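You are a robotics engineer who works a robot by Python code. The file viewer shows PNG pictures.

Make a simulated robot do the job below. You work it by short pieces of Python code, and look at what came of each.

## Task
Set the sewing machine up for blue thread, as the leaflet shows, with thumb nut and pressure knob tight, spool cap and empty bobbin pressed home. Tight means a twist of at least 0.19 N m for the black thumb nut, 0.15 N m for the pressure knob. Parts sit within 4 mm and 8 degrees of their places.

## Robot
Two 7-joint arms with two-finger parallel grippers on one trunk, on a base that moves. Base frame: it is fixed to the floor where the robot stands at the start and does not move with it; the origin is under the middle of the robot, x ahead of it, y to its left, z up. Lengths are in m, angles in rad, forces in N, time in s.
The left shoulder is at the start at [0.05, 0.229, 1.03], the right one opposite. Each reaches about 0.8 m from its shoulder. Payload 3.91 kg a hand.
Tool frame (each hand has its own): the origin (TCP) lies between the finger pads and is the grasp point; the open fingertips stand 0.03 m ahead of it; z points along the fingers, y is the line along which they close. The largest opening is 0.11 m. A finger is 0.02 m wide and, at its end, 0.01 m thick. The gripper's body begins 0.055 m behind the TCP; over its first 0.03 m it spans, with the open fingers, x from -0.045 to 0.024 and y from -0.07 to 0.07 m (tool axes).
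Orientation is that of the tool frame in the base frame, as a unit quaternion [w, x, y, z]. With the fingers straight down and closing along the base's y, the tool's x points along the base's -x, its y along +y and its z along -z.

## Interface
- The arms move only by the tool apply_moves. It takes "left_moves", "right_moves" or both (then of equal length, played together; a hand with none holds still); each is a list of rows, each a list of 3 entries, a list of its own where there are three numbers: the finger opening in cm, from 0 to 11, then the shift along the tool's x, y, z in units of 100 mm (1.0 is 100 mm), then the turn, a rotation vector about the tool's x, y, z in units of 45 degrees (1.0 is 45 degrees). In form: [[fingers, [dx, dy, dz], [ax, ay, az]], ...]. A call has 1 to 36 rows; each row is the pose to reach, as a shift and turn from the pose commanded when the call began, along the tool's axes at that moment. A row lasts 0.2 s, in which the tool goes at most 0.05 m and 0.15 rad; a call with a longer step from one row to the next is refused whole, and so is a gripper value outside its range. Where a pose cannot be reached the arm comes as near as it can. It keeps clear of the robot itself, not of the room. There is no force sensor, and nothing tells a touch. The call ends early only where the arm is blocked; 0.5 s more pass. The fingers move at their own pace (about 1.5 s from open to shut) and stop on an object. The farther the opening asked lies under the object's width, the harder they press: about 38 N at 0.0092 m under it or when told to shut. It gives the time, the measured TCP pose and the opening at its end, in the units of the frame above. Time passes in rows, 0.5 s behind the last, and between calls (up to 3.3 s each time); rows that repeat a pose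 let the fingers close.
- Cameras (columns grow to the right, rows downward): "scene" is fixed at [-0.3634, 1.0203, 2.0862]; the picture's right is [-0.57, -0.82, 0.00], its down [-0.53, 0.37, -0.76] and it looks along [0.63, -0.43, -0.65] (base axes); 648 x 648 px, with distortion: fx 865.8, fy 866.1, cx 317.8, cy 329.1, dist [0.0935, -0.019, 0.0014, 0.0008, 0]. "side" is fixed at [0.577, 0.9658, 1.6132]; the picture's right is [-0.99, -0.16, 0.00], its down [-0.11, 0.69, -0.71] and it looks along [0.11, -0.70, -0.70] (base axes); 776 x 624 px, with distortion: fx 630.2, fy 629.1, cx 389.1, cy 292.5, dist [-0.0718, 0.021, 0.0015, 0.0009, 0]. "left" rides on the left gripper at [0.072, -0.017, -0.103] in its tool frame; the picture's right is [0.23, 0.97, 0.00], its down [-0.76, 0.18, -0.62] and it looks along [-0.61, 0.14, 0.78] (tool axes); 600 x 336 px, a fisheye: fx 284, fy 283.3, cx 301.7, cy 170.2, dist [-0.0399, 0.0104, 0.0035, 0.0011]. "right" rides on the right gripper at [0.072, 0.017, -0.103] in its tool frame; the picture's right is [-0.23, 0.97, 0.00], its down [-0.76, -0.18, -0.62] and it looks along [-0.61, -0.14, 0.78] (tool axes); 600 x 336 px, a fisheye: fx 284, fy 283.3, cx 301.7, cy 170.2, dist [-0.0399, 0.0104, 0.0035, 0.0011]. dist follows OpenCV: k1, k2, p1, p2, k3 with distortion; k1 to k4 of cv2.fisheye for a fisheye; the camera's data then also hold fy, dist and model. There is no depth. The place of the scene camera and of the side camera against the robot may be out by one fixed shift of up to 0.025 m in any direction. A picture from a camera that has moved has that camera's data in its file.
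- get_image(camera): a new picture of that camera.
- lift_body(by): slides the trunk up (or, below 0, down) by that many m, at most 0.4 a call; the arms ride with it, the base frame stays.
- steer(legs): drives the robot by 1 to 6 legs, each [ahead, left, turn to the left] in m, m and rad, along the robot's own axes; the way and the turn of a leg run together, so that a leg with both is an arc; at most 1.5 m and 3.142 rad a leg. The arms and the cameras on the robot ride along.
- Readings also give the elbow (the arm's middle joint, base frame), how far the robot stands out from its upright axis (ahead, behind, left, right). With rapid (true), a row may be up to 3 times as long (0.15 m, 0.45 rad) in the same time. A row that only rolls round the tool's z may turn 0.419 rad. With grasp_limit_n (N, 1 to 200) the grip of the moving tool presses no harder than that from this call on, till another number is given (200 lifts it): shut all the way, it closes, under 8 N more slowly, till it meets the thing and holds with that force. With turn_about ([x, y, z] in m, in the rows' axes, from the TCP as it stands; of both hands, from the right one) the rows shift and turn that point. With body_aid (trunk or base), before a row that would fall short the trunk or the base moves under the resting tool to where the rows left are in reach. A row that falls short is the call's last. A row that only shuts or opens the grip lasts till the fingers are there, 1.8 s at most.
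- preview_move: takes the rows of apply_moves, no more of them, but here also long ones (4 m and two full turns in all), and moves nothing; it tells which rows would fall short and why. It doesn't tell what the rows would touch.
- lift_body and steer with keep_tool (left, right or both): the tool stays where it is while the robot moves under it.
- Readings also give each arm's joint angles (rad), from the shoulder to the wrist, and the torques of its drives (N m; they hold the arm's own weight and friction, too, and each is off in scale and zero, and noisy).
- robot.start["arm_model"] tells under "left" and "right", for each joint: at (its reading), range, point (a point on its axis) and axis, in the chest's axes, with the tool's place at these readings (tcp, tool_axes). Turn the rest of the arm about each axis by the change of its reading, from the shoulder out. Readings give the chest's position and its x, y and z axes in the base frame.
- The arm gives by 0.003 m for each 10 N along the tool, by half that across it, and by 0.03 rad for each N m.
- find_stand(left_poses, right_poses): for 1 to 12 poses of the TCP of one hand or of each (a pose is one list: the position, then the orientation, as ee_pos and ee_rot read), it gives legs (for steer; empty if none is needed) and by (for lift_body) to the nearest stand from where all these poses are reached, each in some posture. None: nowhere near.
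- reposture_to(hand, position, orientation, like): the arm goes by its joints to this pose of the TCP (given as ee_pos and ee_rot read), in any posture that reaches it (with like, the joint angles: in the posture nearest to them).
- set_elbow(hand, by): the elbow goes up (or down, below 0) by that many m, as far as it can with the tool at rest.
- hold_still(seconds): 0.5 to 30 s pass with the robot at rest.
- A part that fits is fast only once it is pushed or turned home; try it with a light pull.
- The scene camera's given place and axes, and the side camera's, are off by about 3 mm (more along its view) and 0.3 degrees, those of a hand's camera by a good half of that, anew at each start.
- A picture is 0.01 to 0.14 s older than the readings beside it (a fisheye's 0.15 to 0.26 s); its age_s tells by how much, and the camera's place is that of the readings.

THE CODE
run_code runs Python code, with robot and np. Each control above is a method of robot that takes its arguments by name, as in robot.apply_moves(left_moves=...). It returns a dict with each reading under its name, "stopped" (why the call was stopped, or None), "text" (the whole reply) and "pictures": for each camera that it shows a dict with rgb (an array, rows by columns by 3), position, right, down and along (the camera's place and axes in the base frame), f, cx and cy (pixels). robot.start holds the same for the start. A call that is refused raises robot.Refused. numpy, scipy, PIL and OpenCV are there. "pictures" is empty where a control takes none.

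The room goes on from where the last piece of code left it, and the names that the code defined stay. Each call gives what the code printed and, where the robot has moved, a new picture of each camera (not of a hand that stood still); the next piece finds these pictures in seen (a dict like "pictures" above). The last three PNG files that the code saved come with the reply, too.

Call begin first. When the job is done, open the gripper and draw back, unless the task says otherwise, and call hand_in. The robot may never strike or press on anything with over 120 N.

Request:
begin()

```text
The code runs in /workdir/runs/start0.
clock: 0.0
left_ee_pos: [0.348, 0.3429, 1.1687]
left_ee_rot: [0.0, -0.001, 1.0, 0.001]
left_gripper_width: 0.1099
left_joint angles: [-0.07, 2.351, 0.548, 1.583, 2.403, -1.876, 0.405]
left_joint torques: [6.33, 6.19, 4.23, -3.2, 0.02, -0.09, -0.05]
left_elbow: [0.0804, 0.4418, 1.2543]
right_ee_pos: [0.4166, 0.0059, 1.2098]
right_ee_rot: [0.0, 0.001, 1.0, 0.0]
right_gripper_width: 0.1099
right_joint angles: [2.41, -0.005, -1.684, 0.86, 2.32, -2.011, 0.99]
right_joint torques: [11.18, 4.0, 2.98, -3.84, -0.05, -0.14, 0.03]
right_elbow: [0.2612, -0.2095, 1.2582]
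trunk travel left (down, up): [-0.25, 0.253]
robot x, y, heading: [0.0004, -0.0007, 0.0]
stands out: [0.464, 0.295, 0.514, 0.295]
chest position: [-0.0004, -0.0, 1.0298]
chest axes: [[1.0, 0.0, 0.0], [0.0, 1.0, 0.0], [0.0, 0.0, 1.0]]
at 0 s; pictures: scene, right, left, side
```

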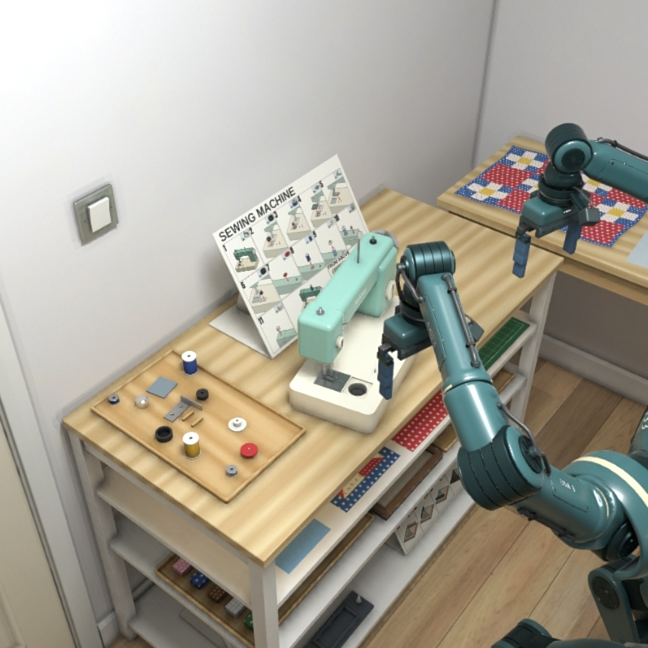

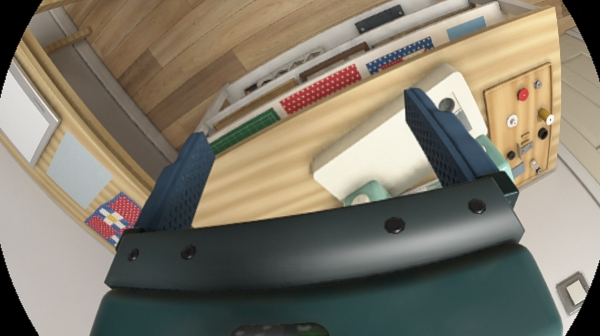

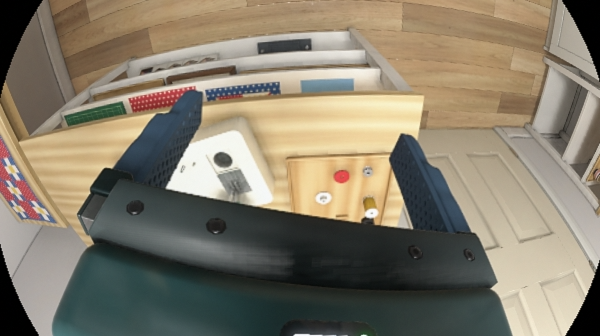

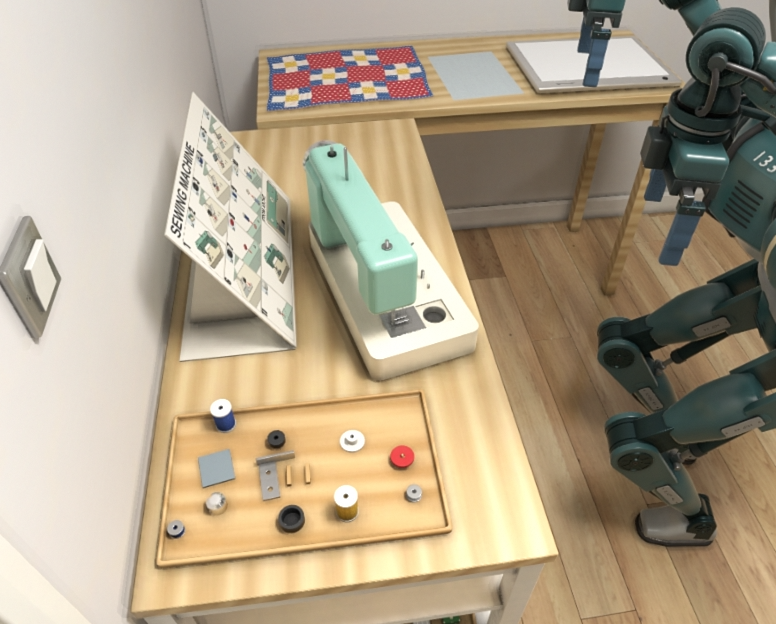

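```python
from PIL import Image
import cv2, json
s=robot.start
print(s.keys())
for k,v in s['pictures'].items():
    print(k,{a:(b if a!='rgb' else b.shape) for a,b in v.items()})
print(s['arm_model'])
def crop(im,x0,y0,x1,y1,sc,name):
    I=Image.fromarray(np.asarray(im)).crop((x0,y0,x1,y1)).resize((int((x1-x0)*sc),int((y1-y0)*sc)),Image.LANCZOS)
    I.save(name)
crop(s['pictures']['scene']['rgb'],200,140,420,440,4,'a.png')
crop(s['pictures']['side']['rgb'],140,370,470,580,4,'b.png')
crop(s['pictures']['side']['rgb'],150,80,490,400,3.5,'c.png')
```

```text
dict_keys(['stopped', 'text', 'clock', 'left_ee_pos', 'left_ee_rot', 'left_gripper_width', 'left_joint angles', 'left_joint torques', 'left_elbow', 'right_ee_pos', 'right_ee_rot', 'right_gripper_width', 'right_joint angles', 'right_joint torques', 'right_elbow', 'trunk travel left (down, up)', 'robot x, y, heading', 'stands out', 'chest position', 'chest axes', 'pictures', 'arm_model'])
scene {'position': array([-0.3634,  1.0203,  2.0862]), 'right': array([-0.5681, -0.823 ,  0.    ]), 'down': array([-0.5344,  0.3689, -0.7605]), 'along': array([ 0.6259, -0.432 , -0.6493]), 'f': 865.8, 'cx': 317.8, 'cy': 329.1, 'fy': 866.1, 'dist': array([ 0.0935, -0.019 ,  0.0014,  0.0008,  0.    ]), 'model': 'radial', 'age_s': 0.05, 'rgb': (648, 648, 3)}
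right {'position': array([0.3437, 0.0223, 1.3131]), 'right': array([0.2268, 0.9739, 0.0011]), 'down': array([ 0.7605, -0.1778,  0.6245]), 'along': array([ 0.6085, -0.1408, -0.7809]), 'f': 284.0, 'cx': 301.7, 'cy': 170.2, 'fy': 283.3, 'dist': array([-0.0399,  0.0104,  0.0035,  0.0011]), 'model': 'fisheye', 'age_s': 0.214, 'rgb': (336, 600, 3)}
left {'position': array([0.2749, 0.3262, 1.2706]), 'right': array([-0.2266,  0.974 , -0.0011]), 'down': array([0.7617, 0.1779, 0.6231]), 'along': array([ 0.607 ,  0.1403, -0.7822]), 'f': 284.0, 'cx': 301.7, 'cy': 170.2, 'fy': 283.3, 'dist': array([-0.0399,  0.0104,  0.0035,  0.0011]), 'model': 'fisheye', 'age_s': 0.19, 'rgb': (336, 600, 3)}
side {'position': array([0.577 , 0.9658, 1.6132]), 'right': array([-0.9877, -0.1563,  0.    ]), 'down': array([-0.1098,  0.6935, -0.712 ]), 'along': array([ 0.1113, -0.7033, -0.7022]), 'f': 630.2, 'cx': 389.1, 'cy': 292.5, 'fy': 629.1, 'dist': array([-0.0718,  0.021 ,  0.0015,  0.0009,  0.    ]), 'model': 'radial', 'age_s': 0.074, 'rgb': (624, 776, 3)}
{'left': {'at': [-0.06999, 2.35148, 0.54786, 1.58232, 2.40384, -1.87675, 0.40422], 'range': [[-1.15192, 2.96706], [-0.40143, 2.56563], [-2.56563, 2.56563], [0.03491, 2.51327], [-2.86234, 2.86234], [-2.00713, 2.00713], [-3.00197, 3.00197]], 'point': [[0.05, 0.1646, 0.0], [0.05, 0.229, 0.0], [0.0546, 0.2951, 0.0653], [0.0828, 0.4419, 0.2238], [0.1682, 0.42, 0.2669], [0.347, 0.3436, 0.3284], [0.347, 0.3436, 0.2734]], 'axis': [[0.0, -1.0, 0.0], [0.9976, 0.0, -0.0699], [-0.0492, -0.7104, -0.7021], [0.4773, 0.6008, -0.6413], [-0.8768, 0.3748, -0.3014], [-0.3931, -0.9195, 0.0], [-0.0001, 0.0, 1.0]], 'slides': [False, False, False, False, False, False, False], 'tcp': [0.347, 0.3436, 0.1384], 'tool_axes': [[-1.0, -0.0002, -0.0001], [-0.0002, 1.0, 0.0], [0.0001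, 0.0, -1.0]]}, 'right': {'at': [2.41082, -0.00489, -1.68407, 0.86097, 2.31989, -2.0101, 0.99047], 'range': [[-1.15192, 2.96706], [-0.40143, 2.56563], [-2.56563, 2.56563], [0.03491, 2.51327], [-2.86234, 2.86234], [-2.00713, 2.00713], [-3.00197, 3.00197]], 'point': [[0.05, -0.1646, 0.0], [0.05, -0.229, 0.0], [0.1121, -0.2285, 0.0693], [0.2585, -0.2076, 0.2293], [0.3152, -0.1478, 0.2824], [0.4165, 0.0066, 0.3692], [0.4165, 0.0066, 0.3142]], 'axis': [[0.0, -1.0, 0.0], [0.7447, 0.0, -0.6674], [0.6674, 0.0049, 0.7447], [-0.7403, 0.113, 0.6627], [0.4963, 0.7568, 0.4253], [0.8362, -0.5484, 0.0], [0.0001, 0.0, -1.0]], 'slides': [False, False, False, False, False, False, False], 'tcp': [0.4165, 0.0066, 0.1792], 'tool_axes': [[-1.0, 0.0, -0.0001], [0.0, 1.0, 0.0], [0.0001, 0.0, -1.0]]}}
at 0 s; pictures: a.png, b.png, c.png
```

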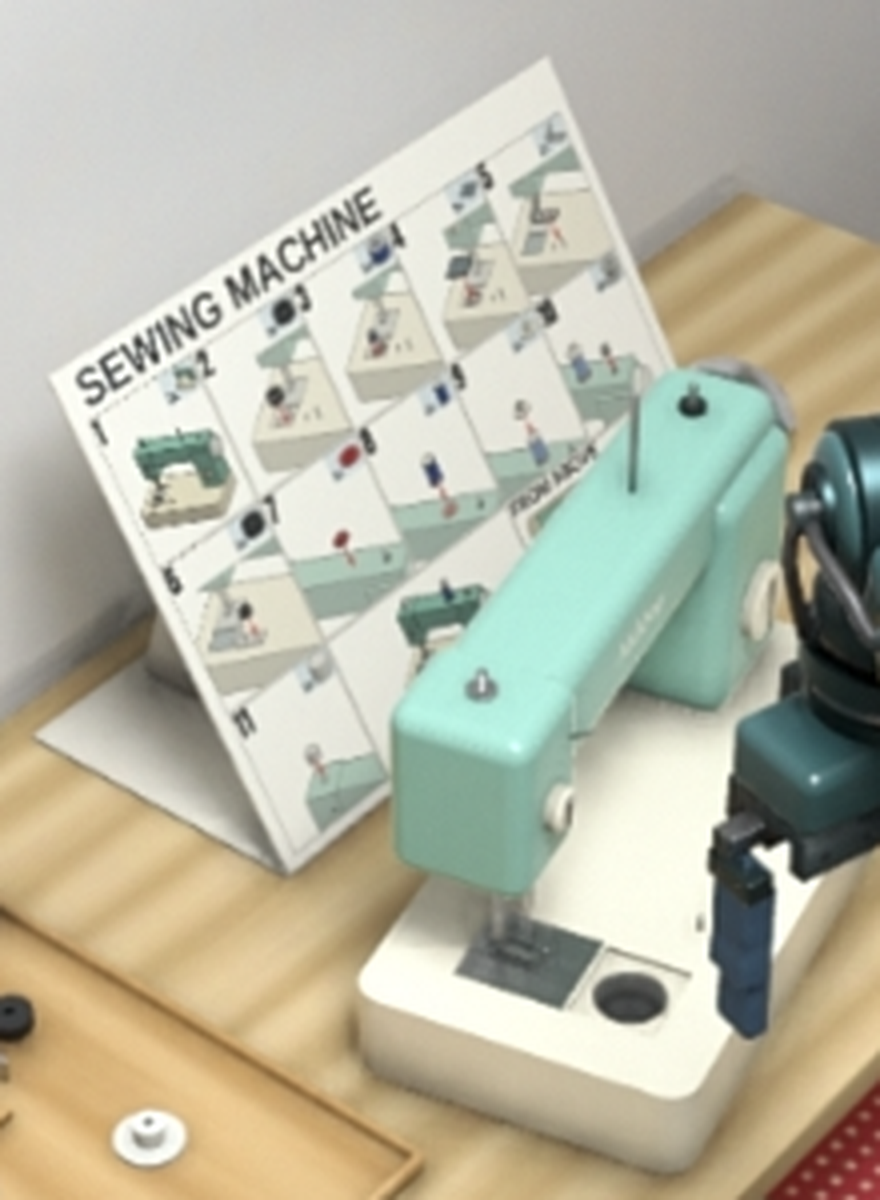

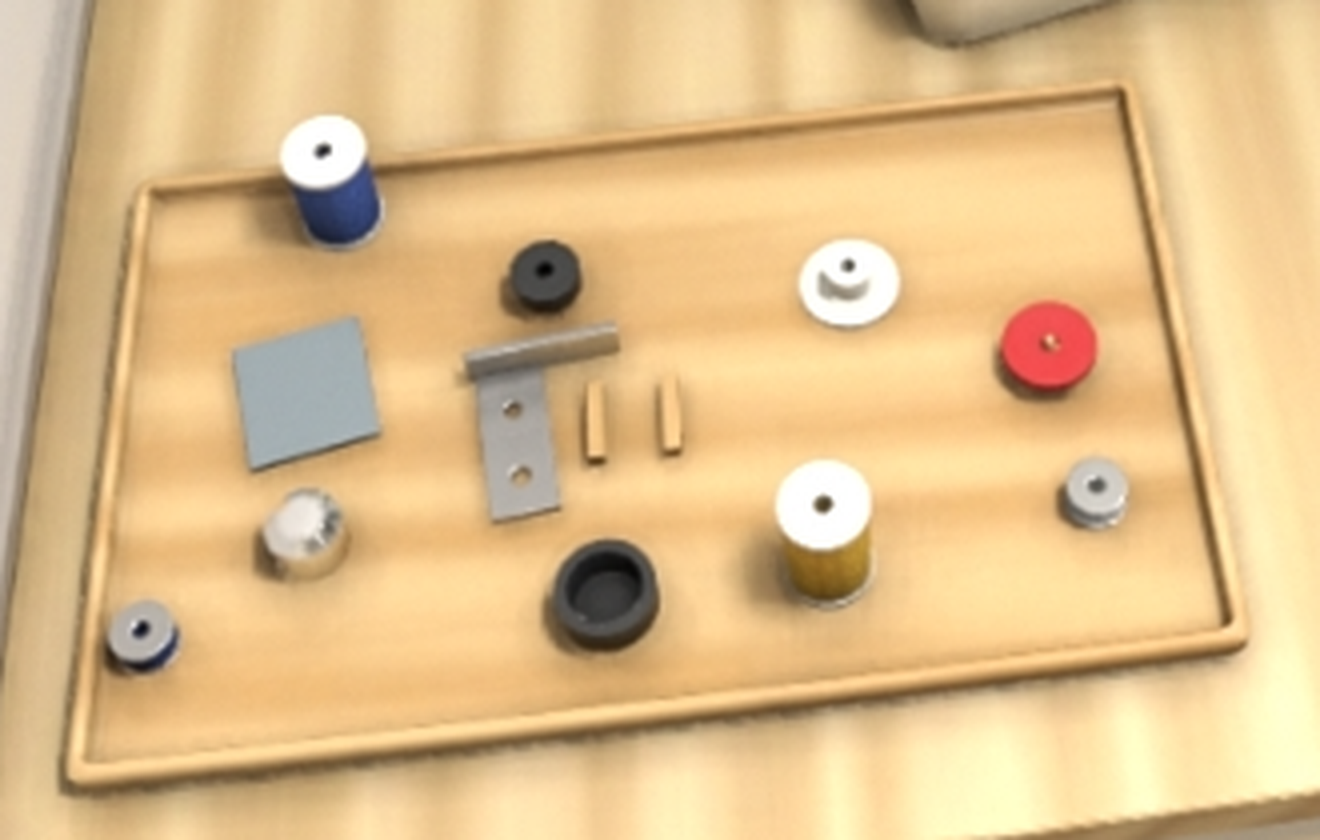

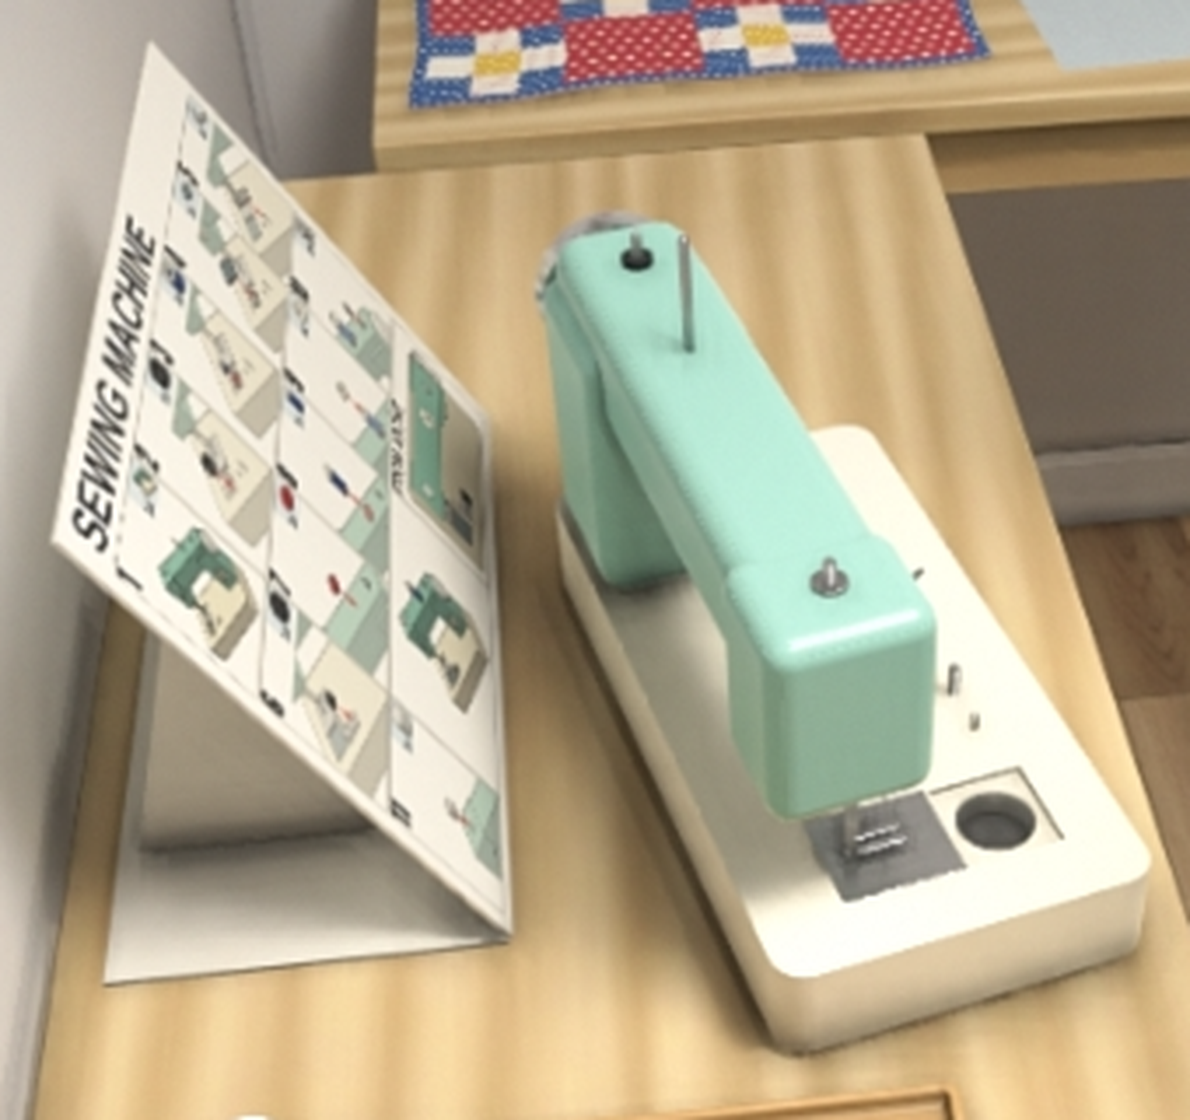

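```python
from scipy.spatial.transform import Rotation as Rot
from scipy.optimize import least_squares
import time
np.set_printoptions(precision=4,suppress=True,linewidth=160)
def Kof(c): return np.array([[c['f'],0,c['cx']],[0,c['fy'],c['cy']],[0,0,1.]])
def Rof(c):
    R=np.array([c['right'],c['down'],c['along']],float).T
    u,_,vt=np.linalg.svd(R); return u@vt
def ray(c,uv):
    p=np.array(uv,float).reshape(-1,1,2)
    if c['model']=='fisheye': n=cv2.fisheye.undistortPoints(p,Kof(c),np.array(c['dist'],float).reshape(4,1))
    else: n=cv2.undistortPoints(p,Kof(c),np.array(c['dist'],float))
    n=n.reshape(-1,2); d=np.c_[n,np.ones(len(n))]@Rof(c).T
    d/=np.linalg.norm(d,axis=1)[:,None]
    return d[0] if np.ndim(uv)==1 else d
def proj(c,P):
    P=np.array(P,float); Q=(P.reshape(-1,3)-c['position'])@Rof(c)
    if c['model']=='fisheye':
        r=np.hypot(Q[:,0],Q[:,1]); th=np.arctan2(r,Q[:,2]); k=c['dist']
        td=th*(1+k[0]*th**2+k[1]*th**4+k[2]*th**6+k[3]*th**8)
        s=td/np.maximum(r,1e-12)
        uv=np.c_[c['f']*Q[:,0]*s+c['cx'],c['fy']*Q[:,1]*s+c['cy']]
    else:
        uv=cv2.projectPoints(Q,np.zeros(3),np.zeros(3),Kof(c),np.array(c['dist'],float))[0].reshape(-1,2)
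    return uv[0] if P.ndim==1 else uv
def onz(c,uv,z):
    d=ray(c,uv); t=(z-c['position'][2])/d[...,2]
    return c['position']+d*np.asarray(t)[...,None]
def tri(obs):
    A=np.zeros((3,3));b=np.zeros(3)
    for c,uv in obs:
        d=ray(c,uv);M=np.eye(3)-np.outer(d,d);A+=M;b+=M@c['position']
    P=np.linalg.solve(A,b)
    return P,[np.round(proj(c,P)-np.array(uv),1) for c,uv in obs]
SC0=s['pictures']['scene'];SD0=s['pictures']['side']
pts={'bluespool':((188.5,355.5),(221,407.5)),'yellow':((191,438),(345.7,496)),'red':((249,449),(402.5,455.7)),'cap':((237,421.5),(352,436.5)),
'emptybob':((231.5,468.5),(414,491)),'bluebob':((113.5,397.5),(175.5,527)),'case':((163.7,432.5),(291.3,516.5)),'nut':((202,393),(276,437.5)),'knob':((141.5,399.5),(215.5,501)),
'well':((357.7,389),(434.5,314.5)),'knobstud':((320.7,308),(387.2,240.3)),'pintop':((359.2,231.5),(345.5,147.7)),'pinbase':((358,262.7),(347,180.3)),'winder':((373.3,236),(332,146.7)),
'leafTL':((212.5,234),(165,234)),'leafTR':((337,154.5),(193,92)),'leafBL':((272,358.5),(296,348)),'tabcorner':((264,563),(558,555)),'tab2':((62,421),(131,617))}
for k,(a,b) in pts.items(): print(k,*tri([(SC0,a),(SD0,b)]))
```

```text
bluespool [0.9014 0.4792 0.8588] [array([-0.7,  1.2]), array([-0.2, -2.1])]
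yellow [0.6944 0.5848 0.8572] [array([-1. ,  1.2]), array([-0. , -2.4])]
red [0.6324 0.4958 0.826 ] [array([-0.9,  1.3]), array([-0.2, -2.2])]
cap [0.7092 0.4766 0.8251] [array([-0.6,  0.9]), array([-0.1, -1.4])]
emptybob [0.6091 0.548  0.827 ] [array([-1. ,  1.2]), array([-0.1, -2.2])]
bluebob [0.9105 0.6497 0.8255] [array([-0.9,  0.9]), array([ 0.2, -2.1])]
case [0.7637 0.6106 0.8273] [array([-0.9,  1. ]), array([ 0. , -2.1])]
nut [0.8177 0.4961 0.8265] [array([-0.7,  1.1]), array([-0.1, -1.9])]
knob [0.8701 0.6066 0.8281] [array([-0.9,  1. ]), array([ 0.1, -2. ])]
well [0.6155 0.2488 0.8623] [array([-0.6,  1.4]), array([-0.3, -1.9])]
knobstud [0.6873 0.289  1.0435] [array([-0.3,  1. ]), array([-0.4, -1.4])]
pintop [0.7804 0.1314 1.0973] [array([-0.7,  4.5]), array([-1.8, -5.7])]
pinbase [0.7789 0.1317 1.0292] [array([-0.2,  1.2]), array([-0.5, -1.5])]
winder [0.8185 0.0626 1.0464] [array([-0.1,  1.1]), array([-0.5, -1.3])]
leafTL [0.9871 0.3531 1.0695] [array([-0.2,  1. ]), array([-0.5, -1.4])]
leafTR [ 1.109  -0.0509  1.0696] [array([0. , 0.9]), array([-0.5, -1. ])]
leafBL [0.8382 0.3135 0.8113] [array([-0.6,  1.3]), array([-0.3, -1.8])]
tabcorner [0.4131 0.5989 0.8053] [array([-1. ,  1.2]), array([-0.2, -2.1])]
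tab2 [0.9306 0.7578 0.8027] [array([-2.2,  1.6]), array([ 1.1, -4.6])]
at 0 s; pictures: none, as the robot has not moved
```

```python
def q2R(q): return Rot.from_quat([q[1],q[2],q[3],q[0]]).as_matrix()
def R2q(R):
    x,y,z,w=Rot.from_matrix(R).as_quat(); return [float(w),float(x),float(y),float(z)]
def Rz(a): return Rot.from_euler('z',a,degrees=True).as_matrix()
def Ry(a): return Rot.from_euler('y',a,degrees=True).as_matrix()
def Rx(a): return Rot.from_euler('x',a,degrees=True).as_matrix()
RD=np.diag([-1.,1,-1])
def ori(yaw,pitch=0,roll=0):
    # pitch>0: fingers point forward-down (away from camera side)
    return Rz(yaw)@Ry(-pitch)@Rx(roll)@RD
last=s
CMD={h:[np.array(s[h+'_ee_pos']),q2R(s[h+'_ee_rot'])] for h in('left','right')}
GR={'left':11.,'right':11.}
def meas(h,r=None):
    r=r or last; return np.array(r[h+'_ee_pos']),q2R(r[h+'_ee_rot'])
def sync(h=None):
    for k in([h] if h else['left','right']): CMD[k]=list(meas(k))
def mkrows(h,way,g=None,v=0.04,w=0.12,base=None):
    p0,R0=base or CMD[h]; rows=[]; pp,Rp=p0,R0
    g=GR[h] if g is None else g
    for (p,R) in way:
        p=np.array(p,float); rv=Rot.from_matrix(Rp.T@R).as_rotvec()
        n=max(1,int(np.ceil(max(np.linalg.norm(p-pp)/v,np.linalg.norm(rv)/w)-1e-9)))
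        for i in range(1,n+1):
            pi=pp+(p-pp)*i/n; Ri=Rp@Rot.from_rotvec(rv*i/n).as_matrix()
            rows.append((g,pi,Ri))
        pp,Rp=p,R
    return rows
def enc(rows,p0,R0):
    return [[float(g),[float(x) for x in R0.T@(p-p0)*10],[float(x) for x in Rot.from_matrix(R0.T@R).as_rotvec()/(np.pi/4)]] for g,p,R in rows]
def play(h,rows,quiet=False,**kw):
    global last
    while rows:
        p0,R0=CMD[h]; n=0
        for g,p,R in rows[:36]:
            if Rot.from_matrix(R0.T@R).magnitude()>2.9: break
            n+=1
        ch,rows=rows[:n],rows[n:]
        r=robot.apply_moves(**{h+'_moves':enc(ch,p0,R0)},**kw); last=r
        GR[h]=ch[-1][0]
        if r['stopped']:
            print('STOPPED',r['stopped']); print(r['text']); sync(h); return r
        CMD[h]=[ch[-1][1].copy(),ch[-1][2].copy()]
    if not quiet: rep(h)
    return r
def rep(h):
    p,R=meas(h); pc,Rc=CMD[h]
    print(h,'t=%.0f'%last['clock'],'pos',p,'err mm',np.round((p-pc)*1e3,1),'rot err deg',np.round(np.degrees(Rot.from_matrix(R@Rc.T).as_rotvec()),2),'w',last[h+'_gripper_width'],'q',np.round(last[h+'_joint angles'],2))
def go(h,p=None,R=None,g=None,v=0.04,w=0.12,hold=0,**kw):
    p=CMD[h][0] if p is None else p; R=CMD[h][1] if R is None else R
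    rows=mkrows(h,[(p,R)],g,v,w); rows+=[rows[-1]]*hold
    return play(h,rows,**kw)
def prev(h,way):
    p0,R0=CMD[h]
    rows=[(GR[h],np.array(p,float),R) for p,R in way]
    r=robot.preview_move(**{h+'_moves':enc(rows,p0,R0)}); print(r['text']); return r
def pose7(p,R): return [float(x) for x in p]+R2q(R)
for k,(a,b) in {'tab3':((563,258),(414,119)),'mFL':((374,416),(480,323)),'mBL':((289,385),(372,360))}.items(): print(k,*tri([(SC0,a),(SD0,b)]))
for pit in(0,20,35):
    r=robot.find_stand(left_poses=[pose7([0.91,0.65,0.85],ori(25,pit)),pose7([0.90,0.48,0.86],ori(25,pit)),pose7([0.6155,0.249,0.89],ori(30,pit)),pose7([0.78,0.13,1.14],ori(0,pit))])
    print(pit,r['text'] if r else r)
```

```text
tab3 [ 0.7433 -0.4847  0.8063] [array([-0.3,  1.6]), array([-0.5, -1.6])]
mFL [0.5394 0.2639 0.8644] [array([ 0.3, -0.6]), array([0.1, 0.7])]
mBL [0.7002 0.3593 0.8646] [array([-1.1,  2.2]), array([-0.5, -3.1])]
0 legs: None
by: None
20 legs: [[0.15, 0.375, 0.0], [0.0, 0.0, -1.047]]
by: 0.1
35 legs: [[0.15, 0.3, 0.0], [0.0, 0.0, -1.047]]
by: 0.0
at 0 s; pictures: scene, side
```

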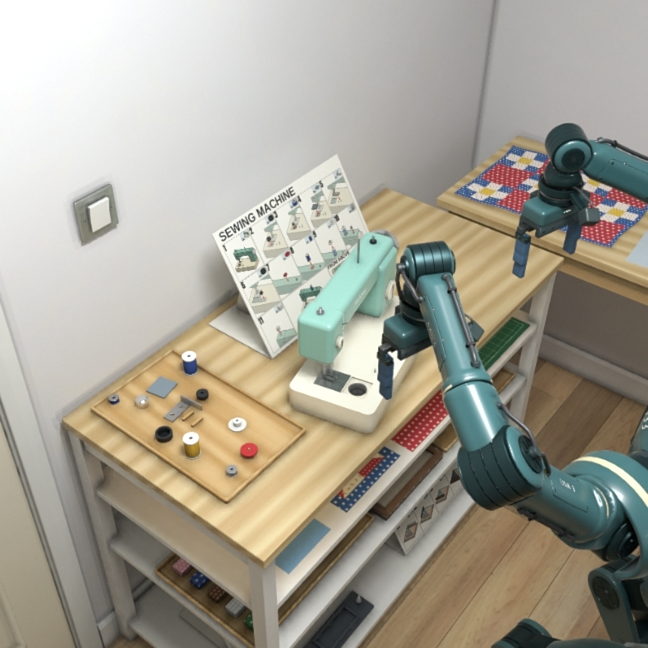

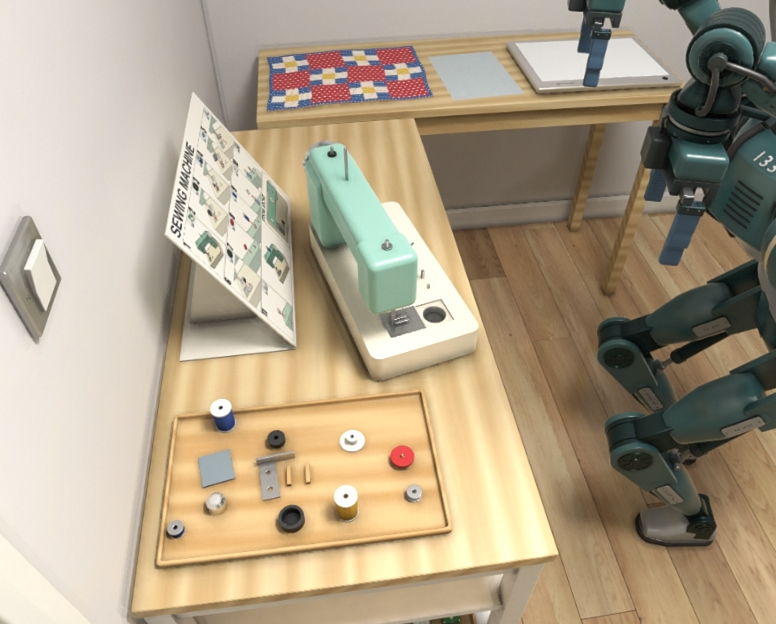

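```python
print(onz(SD0,[(637,527),(715,540),(660,546),(700,547)],0.0))
def base(): return np.array(last['robot x, y, heading'])
def lift(by,**kw):
    global last
    last=robot.lift_body(by=by,**kw); print('stopped',last['stopped'],last['chest position'],last['trunk travel left (down, up)'])
    for h in('left','right'):
        if kw.get('keep_tool') not in(h,'both'): sync(h)
def drive(x,y,hd,**kw):
    global last
    b=base(); d=Rz(-np.degrees(b[2]))@np.array([x-b[0],y-b[1],0]); t=np.radians(hd)-b[2]
    legs=[]
    if np.linalg.norm(d)>0.003: legs.append([float(d[0]),float(d[1]),0.])
    if abs(t)>0.005: legs.append([0.,0.,float(t)])
    last=robot.steer(legs=legs,**kw); print('stopped',last['stopped'],last['robot x, y, heading'],last['stands out'],last['chest position'])
    sync()
lift(0.12)
drive(0.13,0.18,17)
print(last['text'])
```

```text
[[ 0.0365  0.1312  0.    ]
 [-0.1679  0.1395  0.    ]
 [-0.0185  0.1766  0.    ]
 [-0.1242  0.1648  0.    ]]
stopped None [-0.0005, -0.0008, 1.1471] [-0.37, 0.133]
stopped None [0.1331, 0.1794, 0.288] [0.464, 0.295, 0.513, 0.295] [0.131, 0.1814, 1.1464]
clock: 5.5
left_ee_pos: [0.3645, 0.6094, 1.2887]
left_ee_rot: [0.0, -0.146, 0.989, 0.0]
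left_gripper_width: 0.1099
left_joint angles: [-0.07, 2.358, 0.548, 1.573, 2.407, -1.881, 0.4]
left_joint torques: [6.21, 6.54, 4.05, -3.23, 0.0, -0.1, -0.04]
left_elbow: [0.0842, 0.6245, 1.3718]
right_ee_pos: [0.5287, 0.3082, 1.3292]
right_ee_rot: [0.001, -0.145, 0.989, 0.0]
right_gripper_width: 0.1099
right_joint angles: [2.414, -0.012, -1.682, 0.843, 2.318, -2.019, 0.984]
right_joint torques: [10.73, 4.31, 3.04, -3.59, -0.02, -0.13, 0.02]
right_elbow: [0.436, 0.0571, 1.3748]
trunk travel left (down, up): [-0.367, 0.136]
robot x, y, heading: [0.1331, 0.1794, 0.288]
stands out: [0.464, 0.295, 0.513, 0.295]
chest position: [0.131, 0.1814, 1.1464]
chest axes: [[0.9572, 0.2893, -0.0002], [-0.2893, 0.9572, -0.0001], [0.0001, 0.0002, 1.0]]
at 5 s; pictures: scene, right, left, side
```

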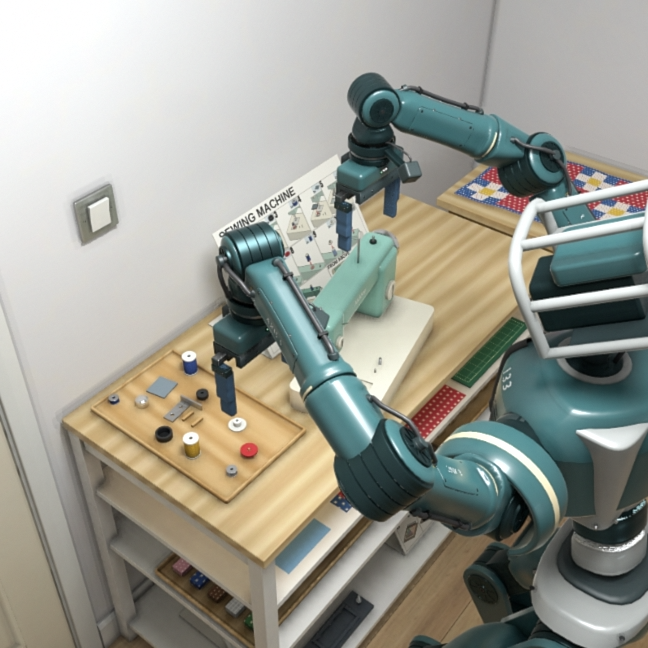

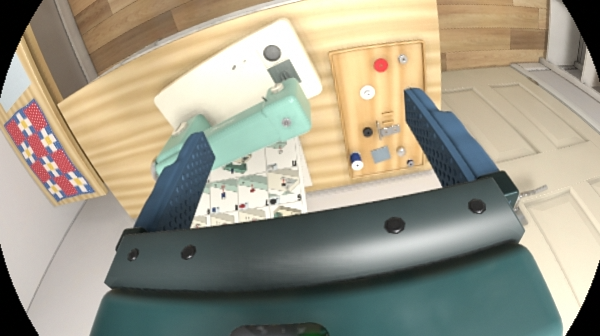

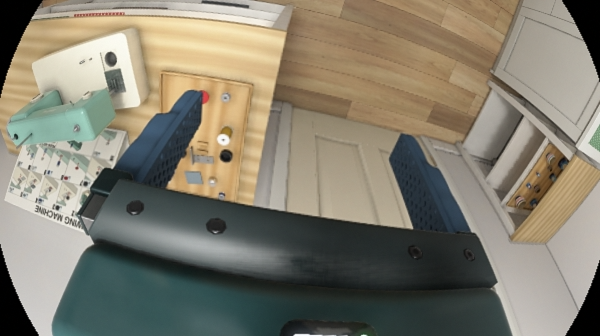

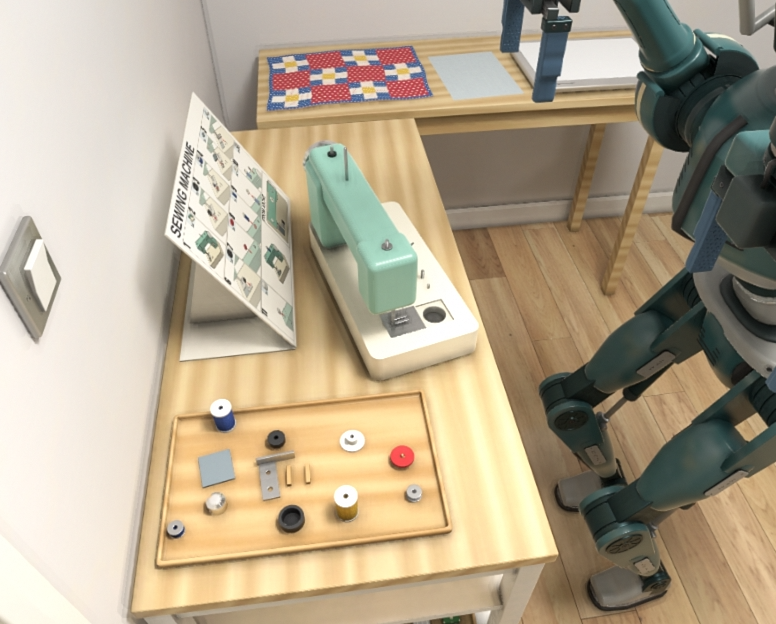

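```python
CAMOFF={'left':np.array([0.072,-0.017,-0.103]),'right':np.array([0.072,0.017,-0.103])}
def campose(h,c,R): return np.array(c,float)-R@CAMOFF[h]
def shot(n):
    r=robot.get_image(camera=n); return r['pictures'][n]
def rectify(c,O,U,V,w,h,res):
    # O top-left, U right, V down
    xs=(np.arange(int(w/res))+.5)*res; ys=(np.arange(int(h/res))+.5)*res
    X,Y=np.meshgrid(xs,ys); P=np.array(O)+X[...,None]*np.array(U)+Y[...,None]*np.array(V)
    uv=proj(c,P.reshape(-1,3)).reshape(X.shape+(2,)).astype(np.float32)
    return cv2.remap(np.ascontiguousarray(c['rgb']),uv[...,0],uv[...,1],cv2.INTER_CUBIC)
def save(im,n): Image.fromarray(im).save(n)
TL=np.array([0.9871,0.3531,1.0695]);TR=np.array([1.109,-0.0509,1.0696]);BL=np.array([0.8382,0.3135,0.8113])
LU=(TR-TL)/np.linalg.norm(TR-TL);LV=(BL-TL);LV-=LU*(LV@LU);LV/=np.linalg.norm(LV)
R=ori(17,30);p=campose('right',[0.76,0.09,1.20],R);print(p)
prev('right',[(p,R)])
```

```text
[0.8738 0.107  1.1468]
every row is in reach
at 5 s; pictures: scene, side
```

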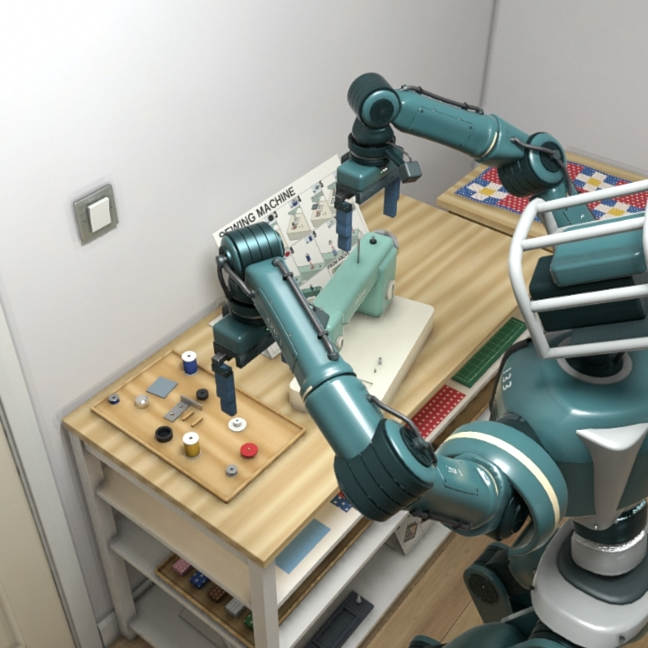

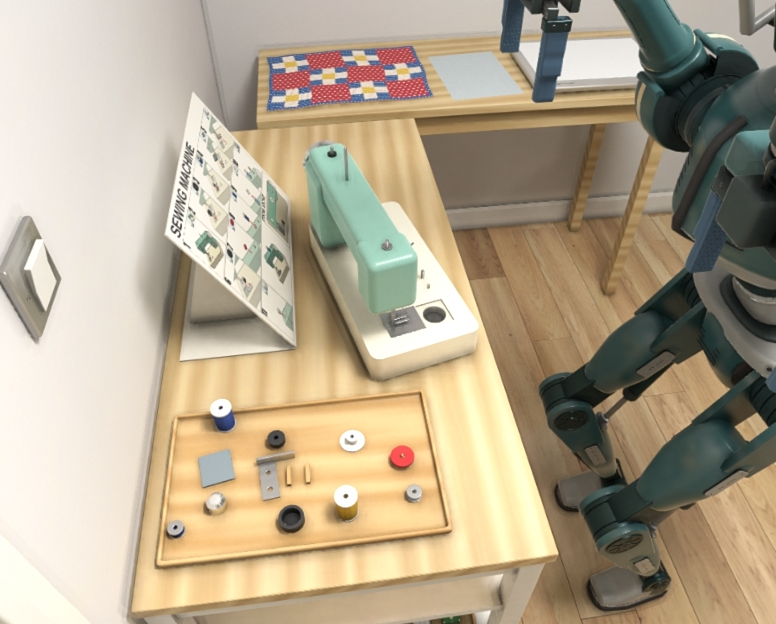

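```python
go('right',p+[0,0,0.08],R)
go('right',p,R,hold=2)
c=shot('right'); L1=c
save(rectify(c,TL-0.02*LU-0.02*LV,LU,LV,0.46,0.34,0.00035),'a.png')
```

```text
right t=8 pos [0.8736 0.1084 1.2262] err mm [-0.2  1.4 -0.6] rot err deg [0.13 0.01 0.3 ] w 0.1099 q [ 2.05  0.35 -1.82  0.54  1.78 -1.41  0.17]
right t=9 pos [0.8735 0.1068 1.1462] err mm [-0.3 -0.2 -0.6] rot err deg [ 0.02 -0.01  0.27] w 0.1099 q [ 2.    0.5  -1.9   0.86  1.76 -1.23  0.33]
at 9 s; pictures: scene, right, side, a.png
```

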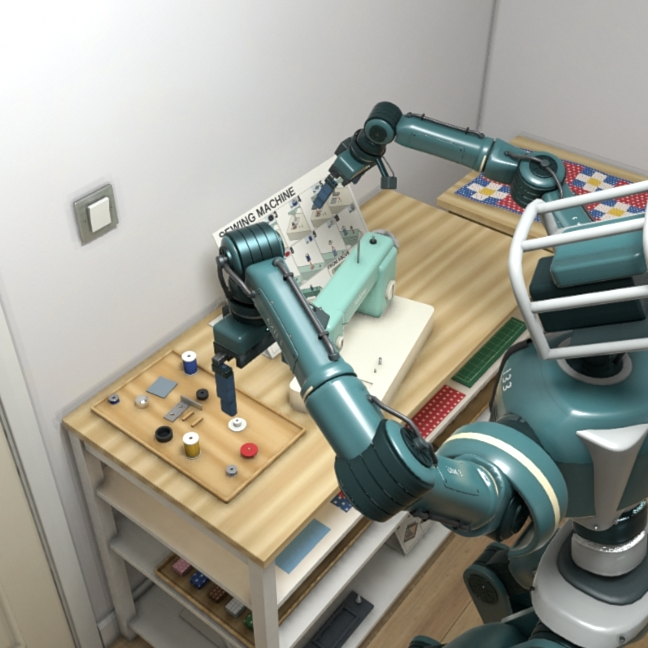

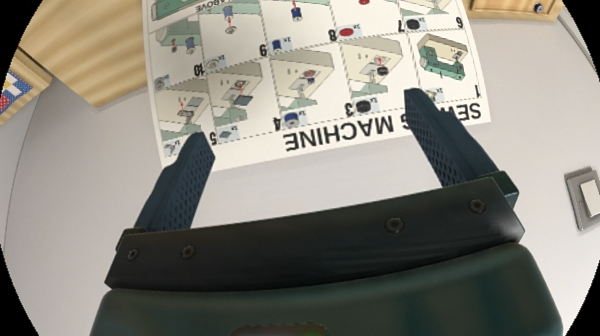

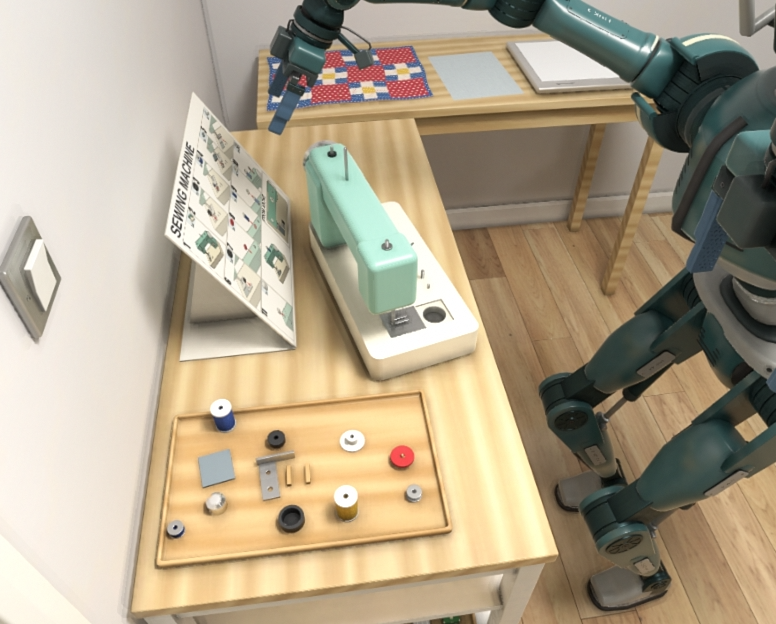

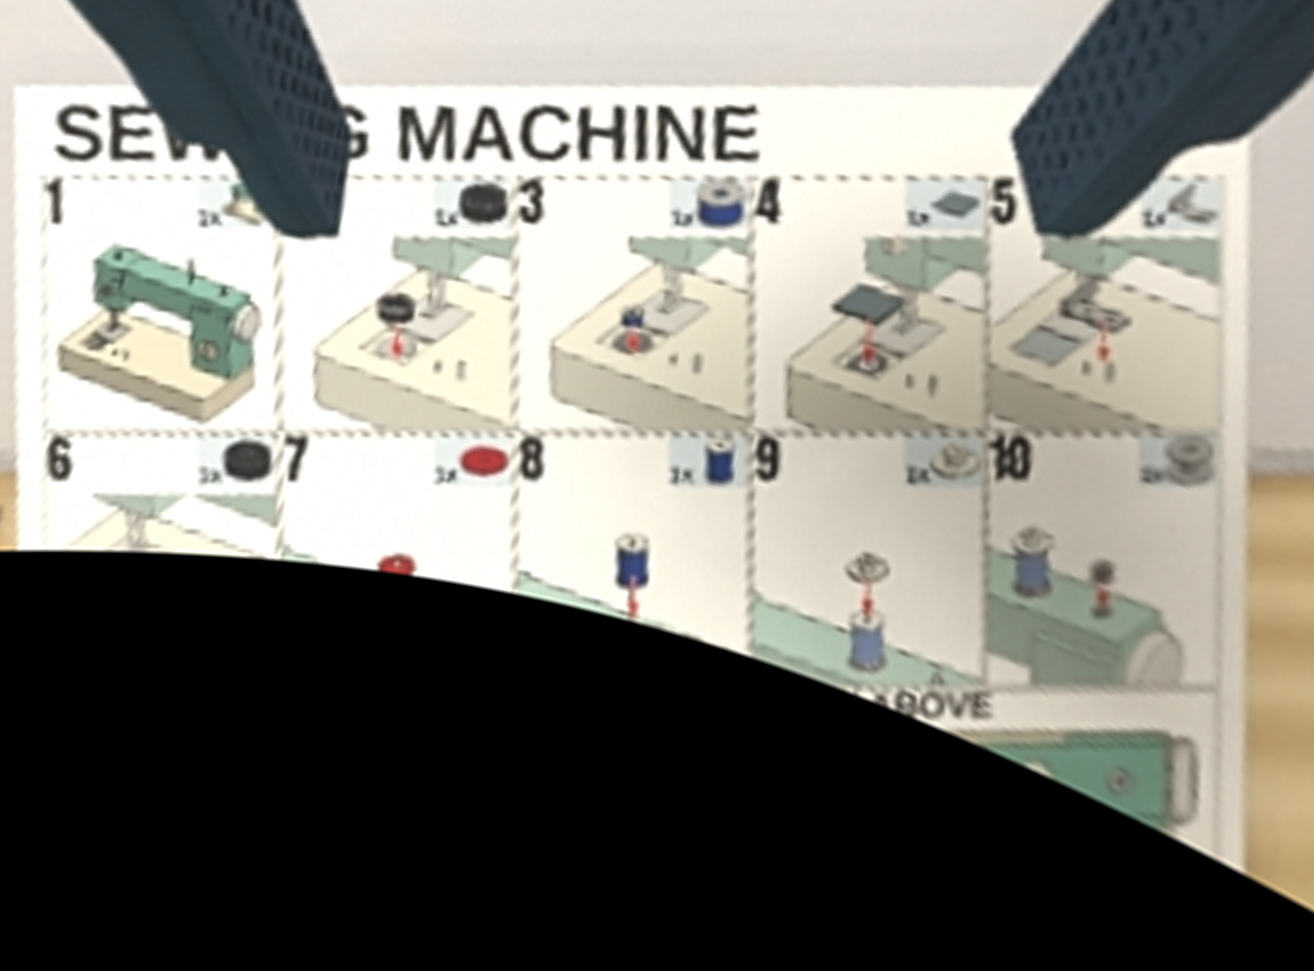

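```python
go('right',[0.82,0.09,1.20],ori(17,15))
b=np.array(last['chest position'])
last=robot.steer(legs=[[0.04,0,0]]); print(last['stopped'],last['chest position']); sync()
R=ori(10,5);p=np.array([0.885,0.10,1.10])
r=prev('right',[(p+[0,0,0.04],R),(p,R)])
if 'every row' in r['text']:
    play('right',mkrows('right',[(p+[0,0,0.04],R),(p,R),(p,R)]))
    c=shot('right'); L2=c
    save(rectify(c,TL-0.02*LU+0.06*LV,LU,LV,0.46,0.28,0.00035),'a.png')
```

```text
right t=10 pos [0.8204 0.0907 1.2004] err mm [0.4 0.7 0.4] rot err deg [-0.17 -0.14  0.26] w 0.1099 q [ 2.1   0.42 -1.91  0.7   1.9  -1.62  0.23]
None [0.1702, 0.1919, 1.1463]
right hand would fall short: row 1 (row 1: joint 4 at its end (1 is at the shoulder); short by 0.018 m and 0.052 rad; another posture of the arm reaches the last pose; with body_aid the robot looks for a place from which the rows are in reach)
at 12 s; pictures: scene, right, left, side
```

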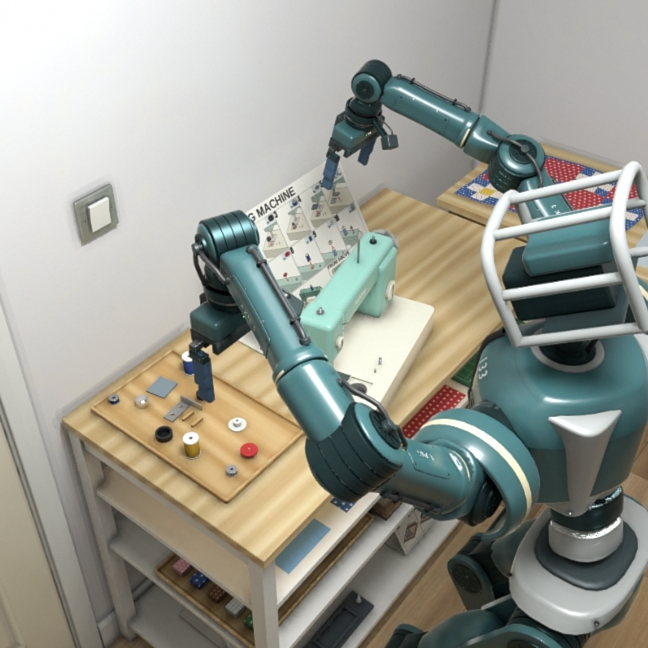

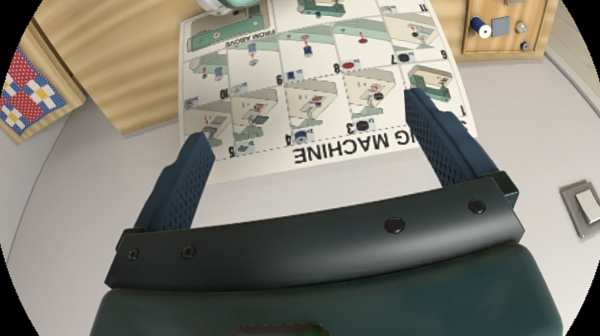

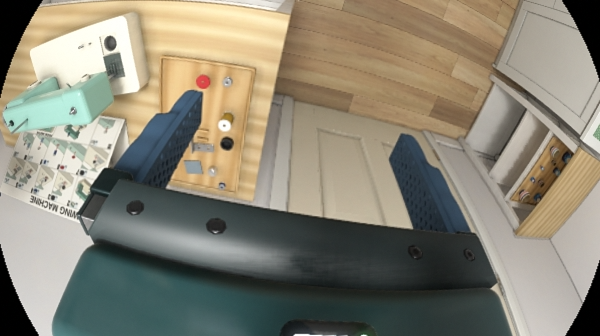

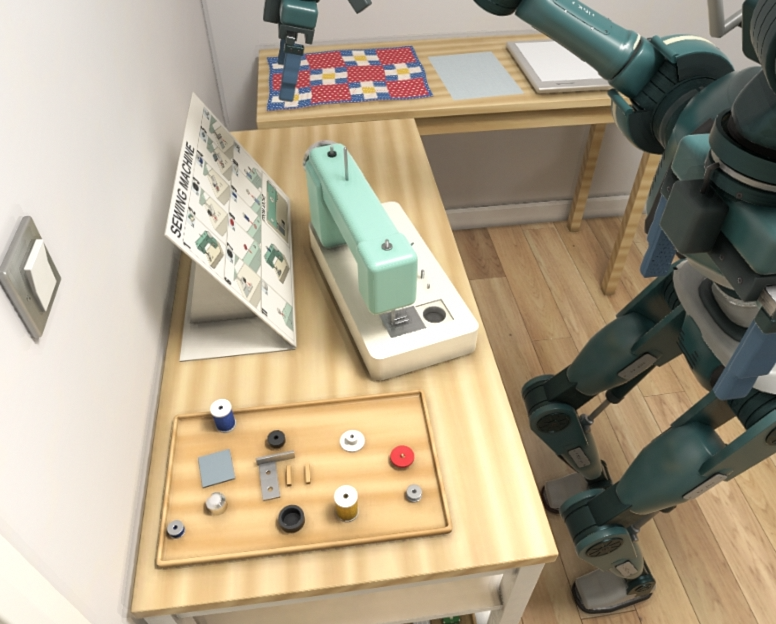

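```python
lift(0.09)
R=ori(12,3);p=np.array([0.865,0.14,1.12])
r=prev('right',[(p,R)])
if 'every row' in r['text']:
    go('right',p,R,hold=2)
    c=shot('right'); L2=c
    save(rectify(c,TL-0.02*LU+0.06*LV,LU,LV,0.46,0.28,0.00035),'a.png')
```

```text
stopped None [0.17, 0.1922, 1.237] [-0.456, 0.047]
every row is in reach
right t=15 pos [0.8625 0.1404 1.1206] err mm [-2.5  0.4  0.6] rot err deg [-0.09 -0.01  0.17] w 0.1099 q [ 1.8   0.32 -1.93  0.62  1.91 -1.54  0.35]
at 15 s; pictures: scene, right, left, side, a.png
```

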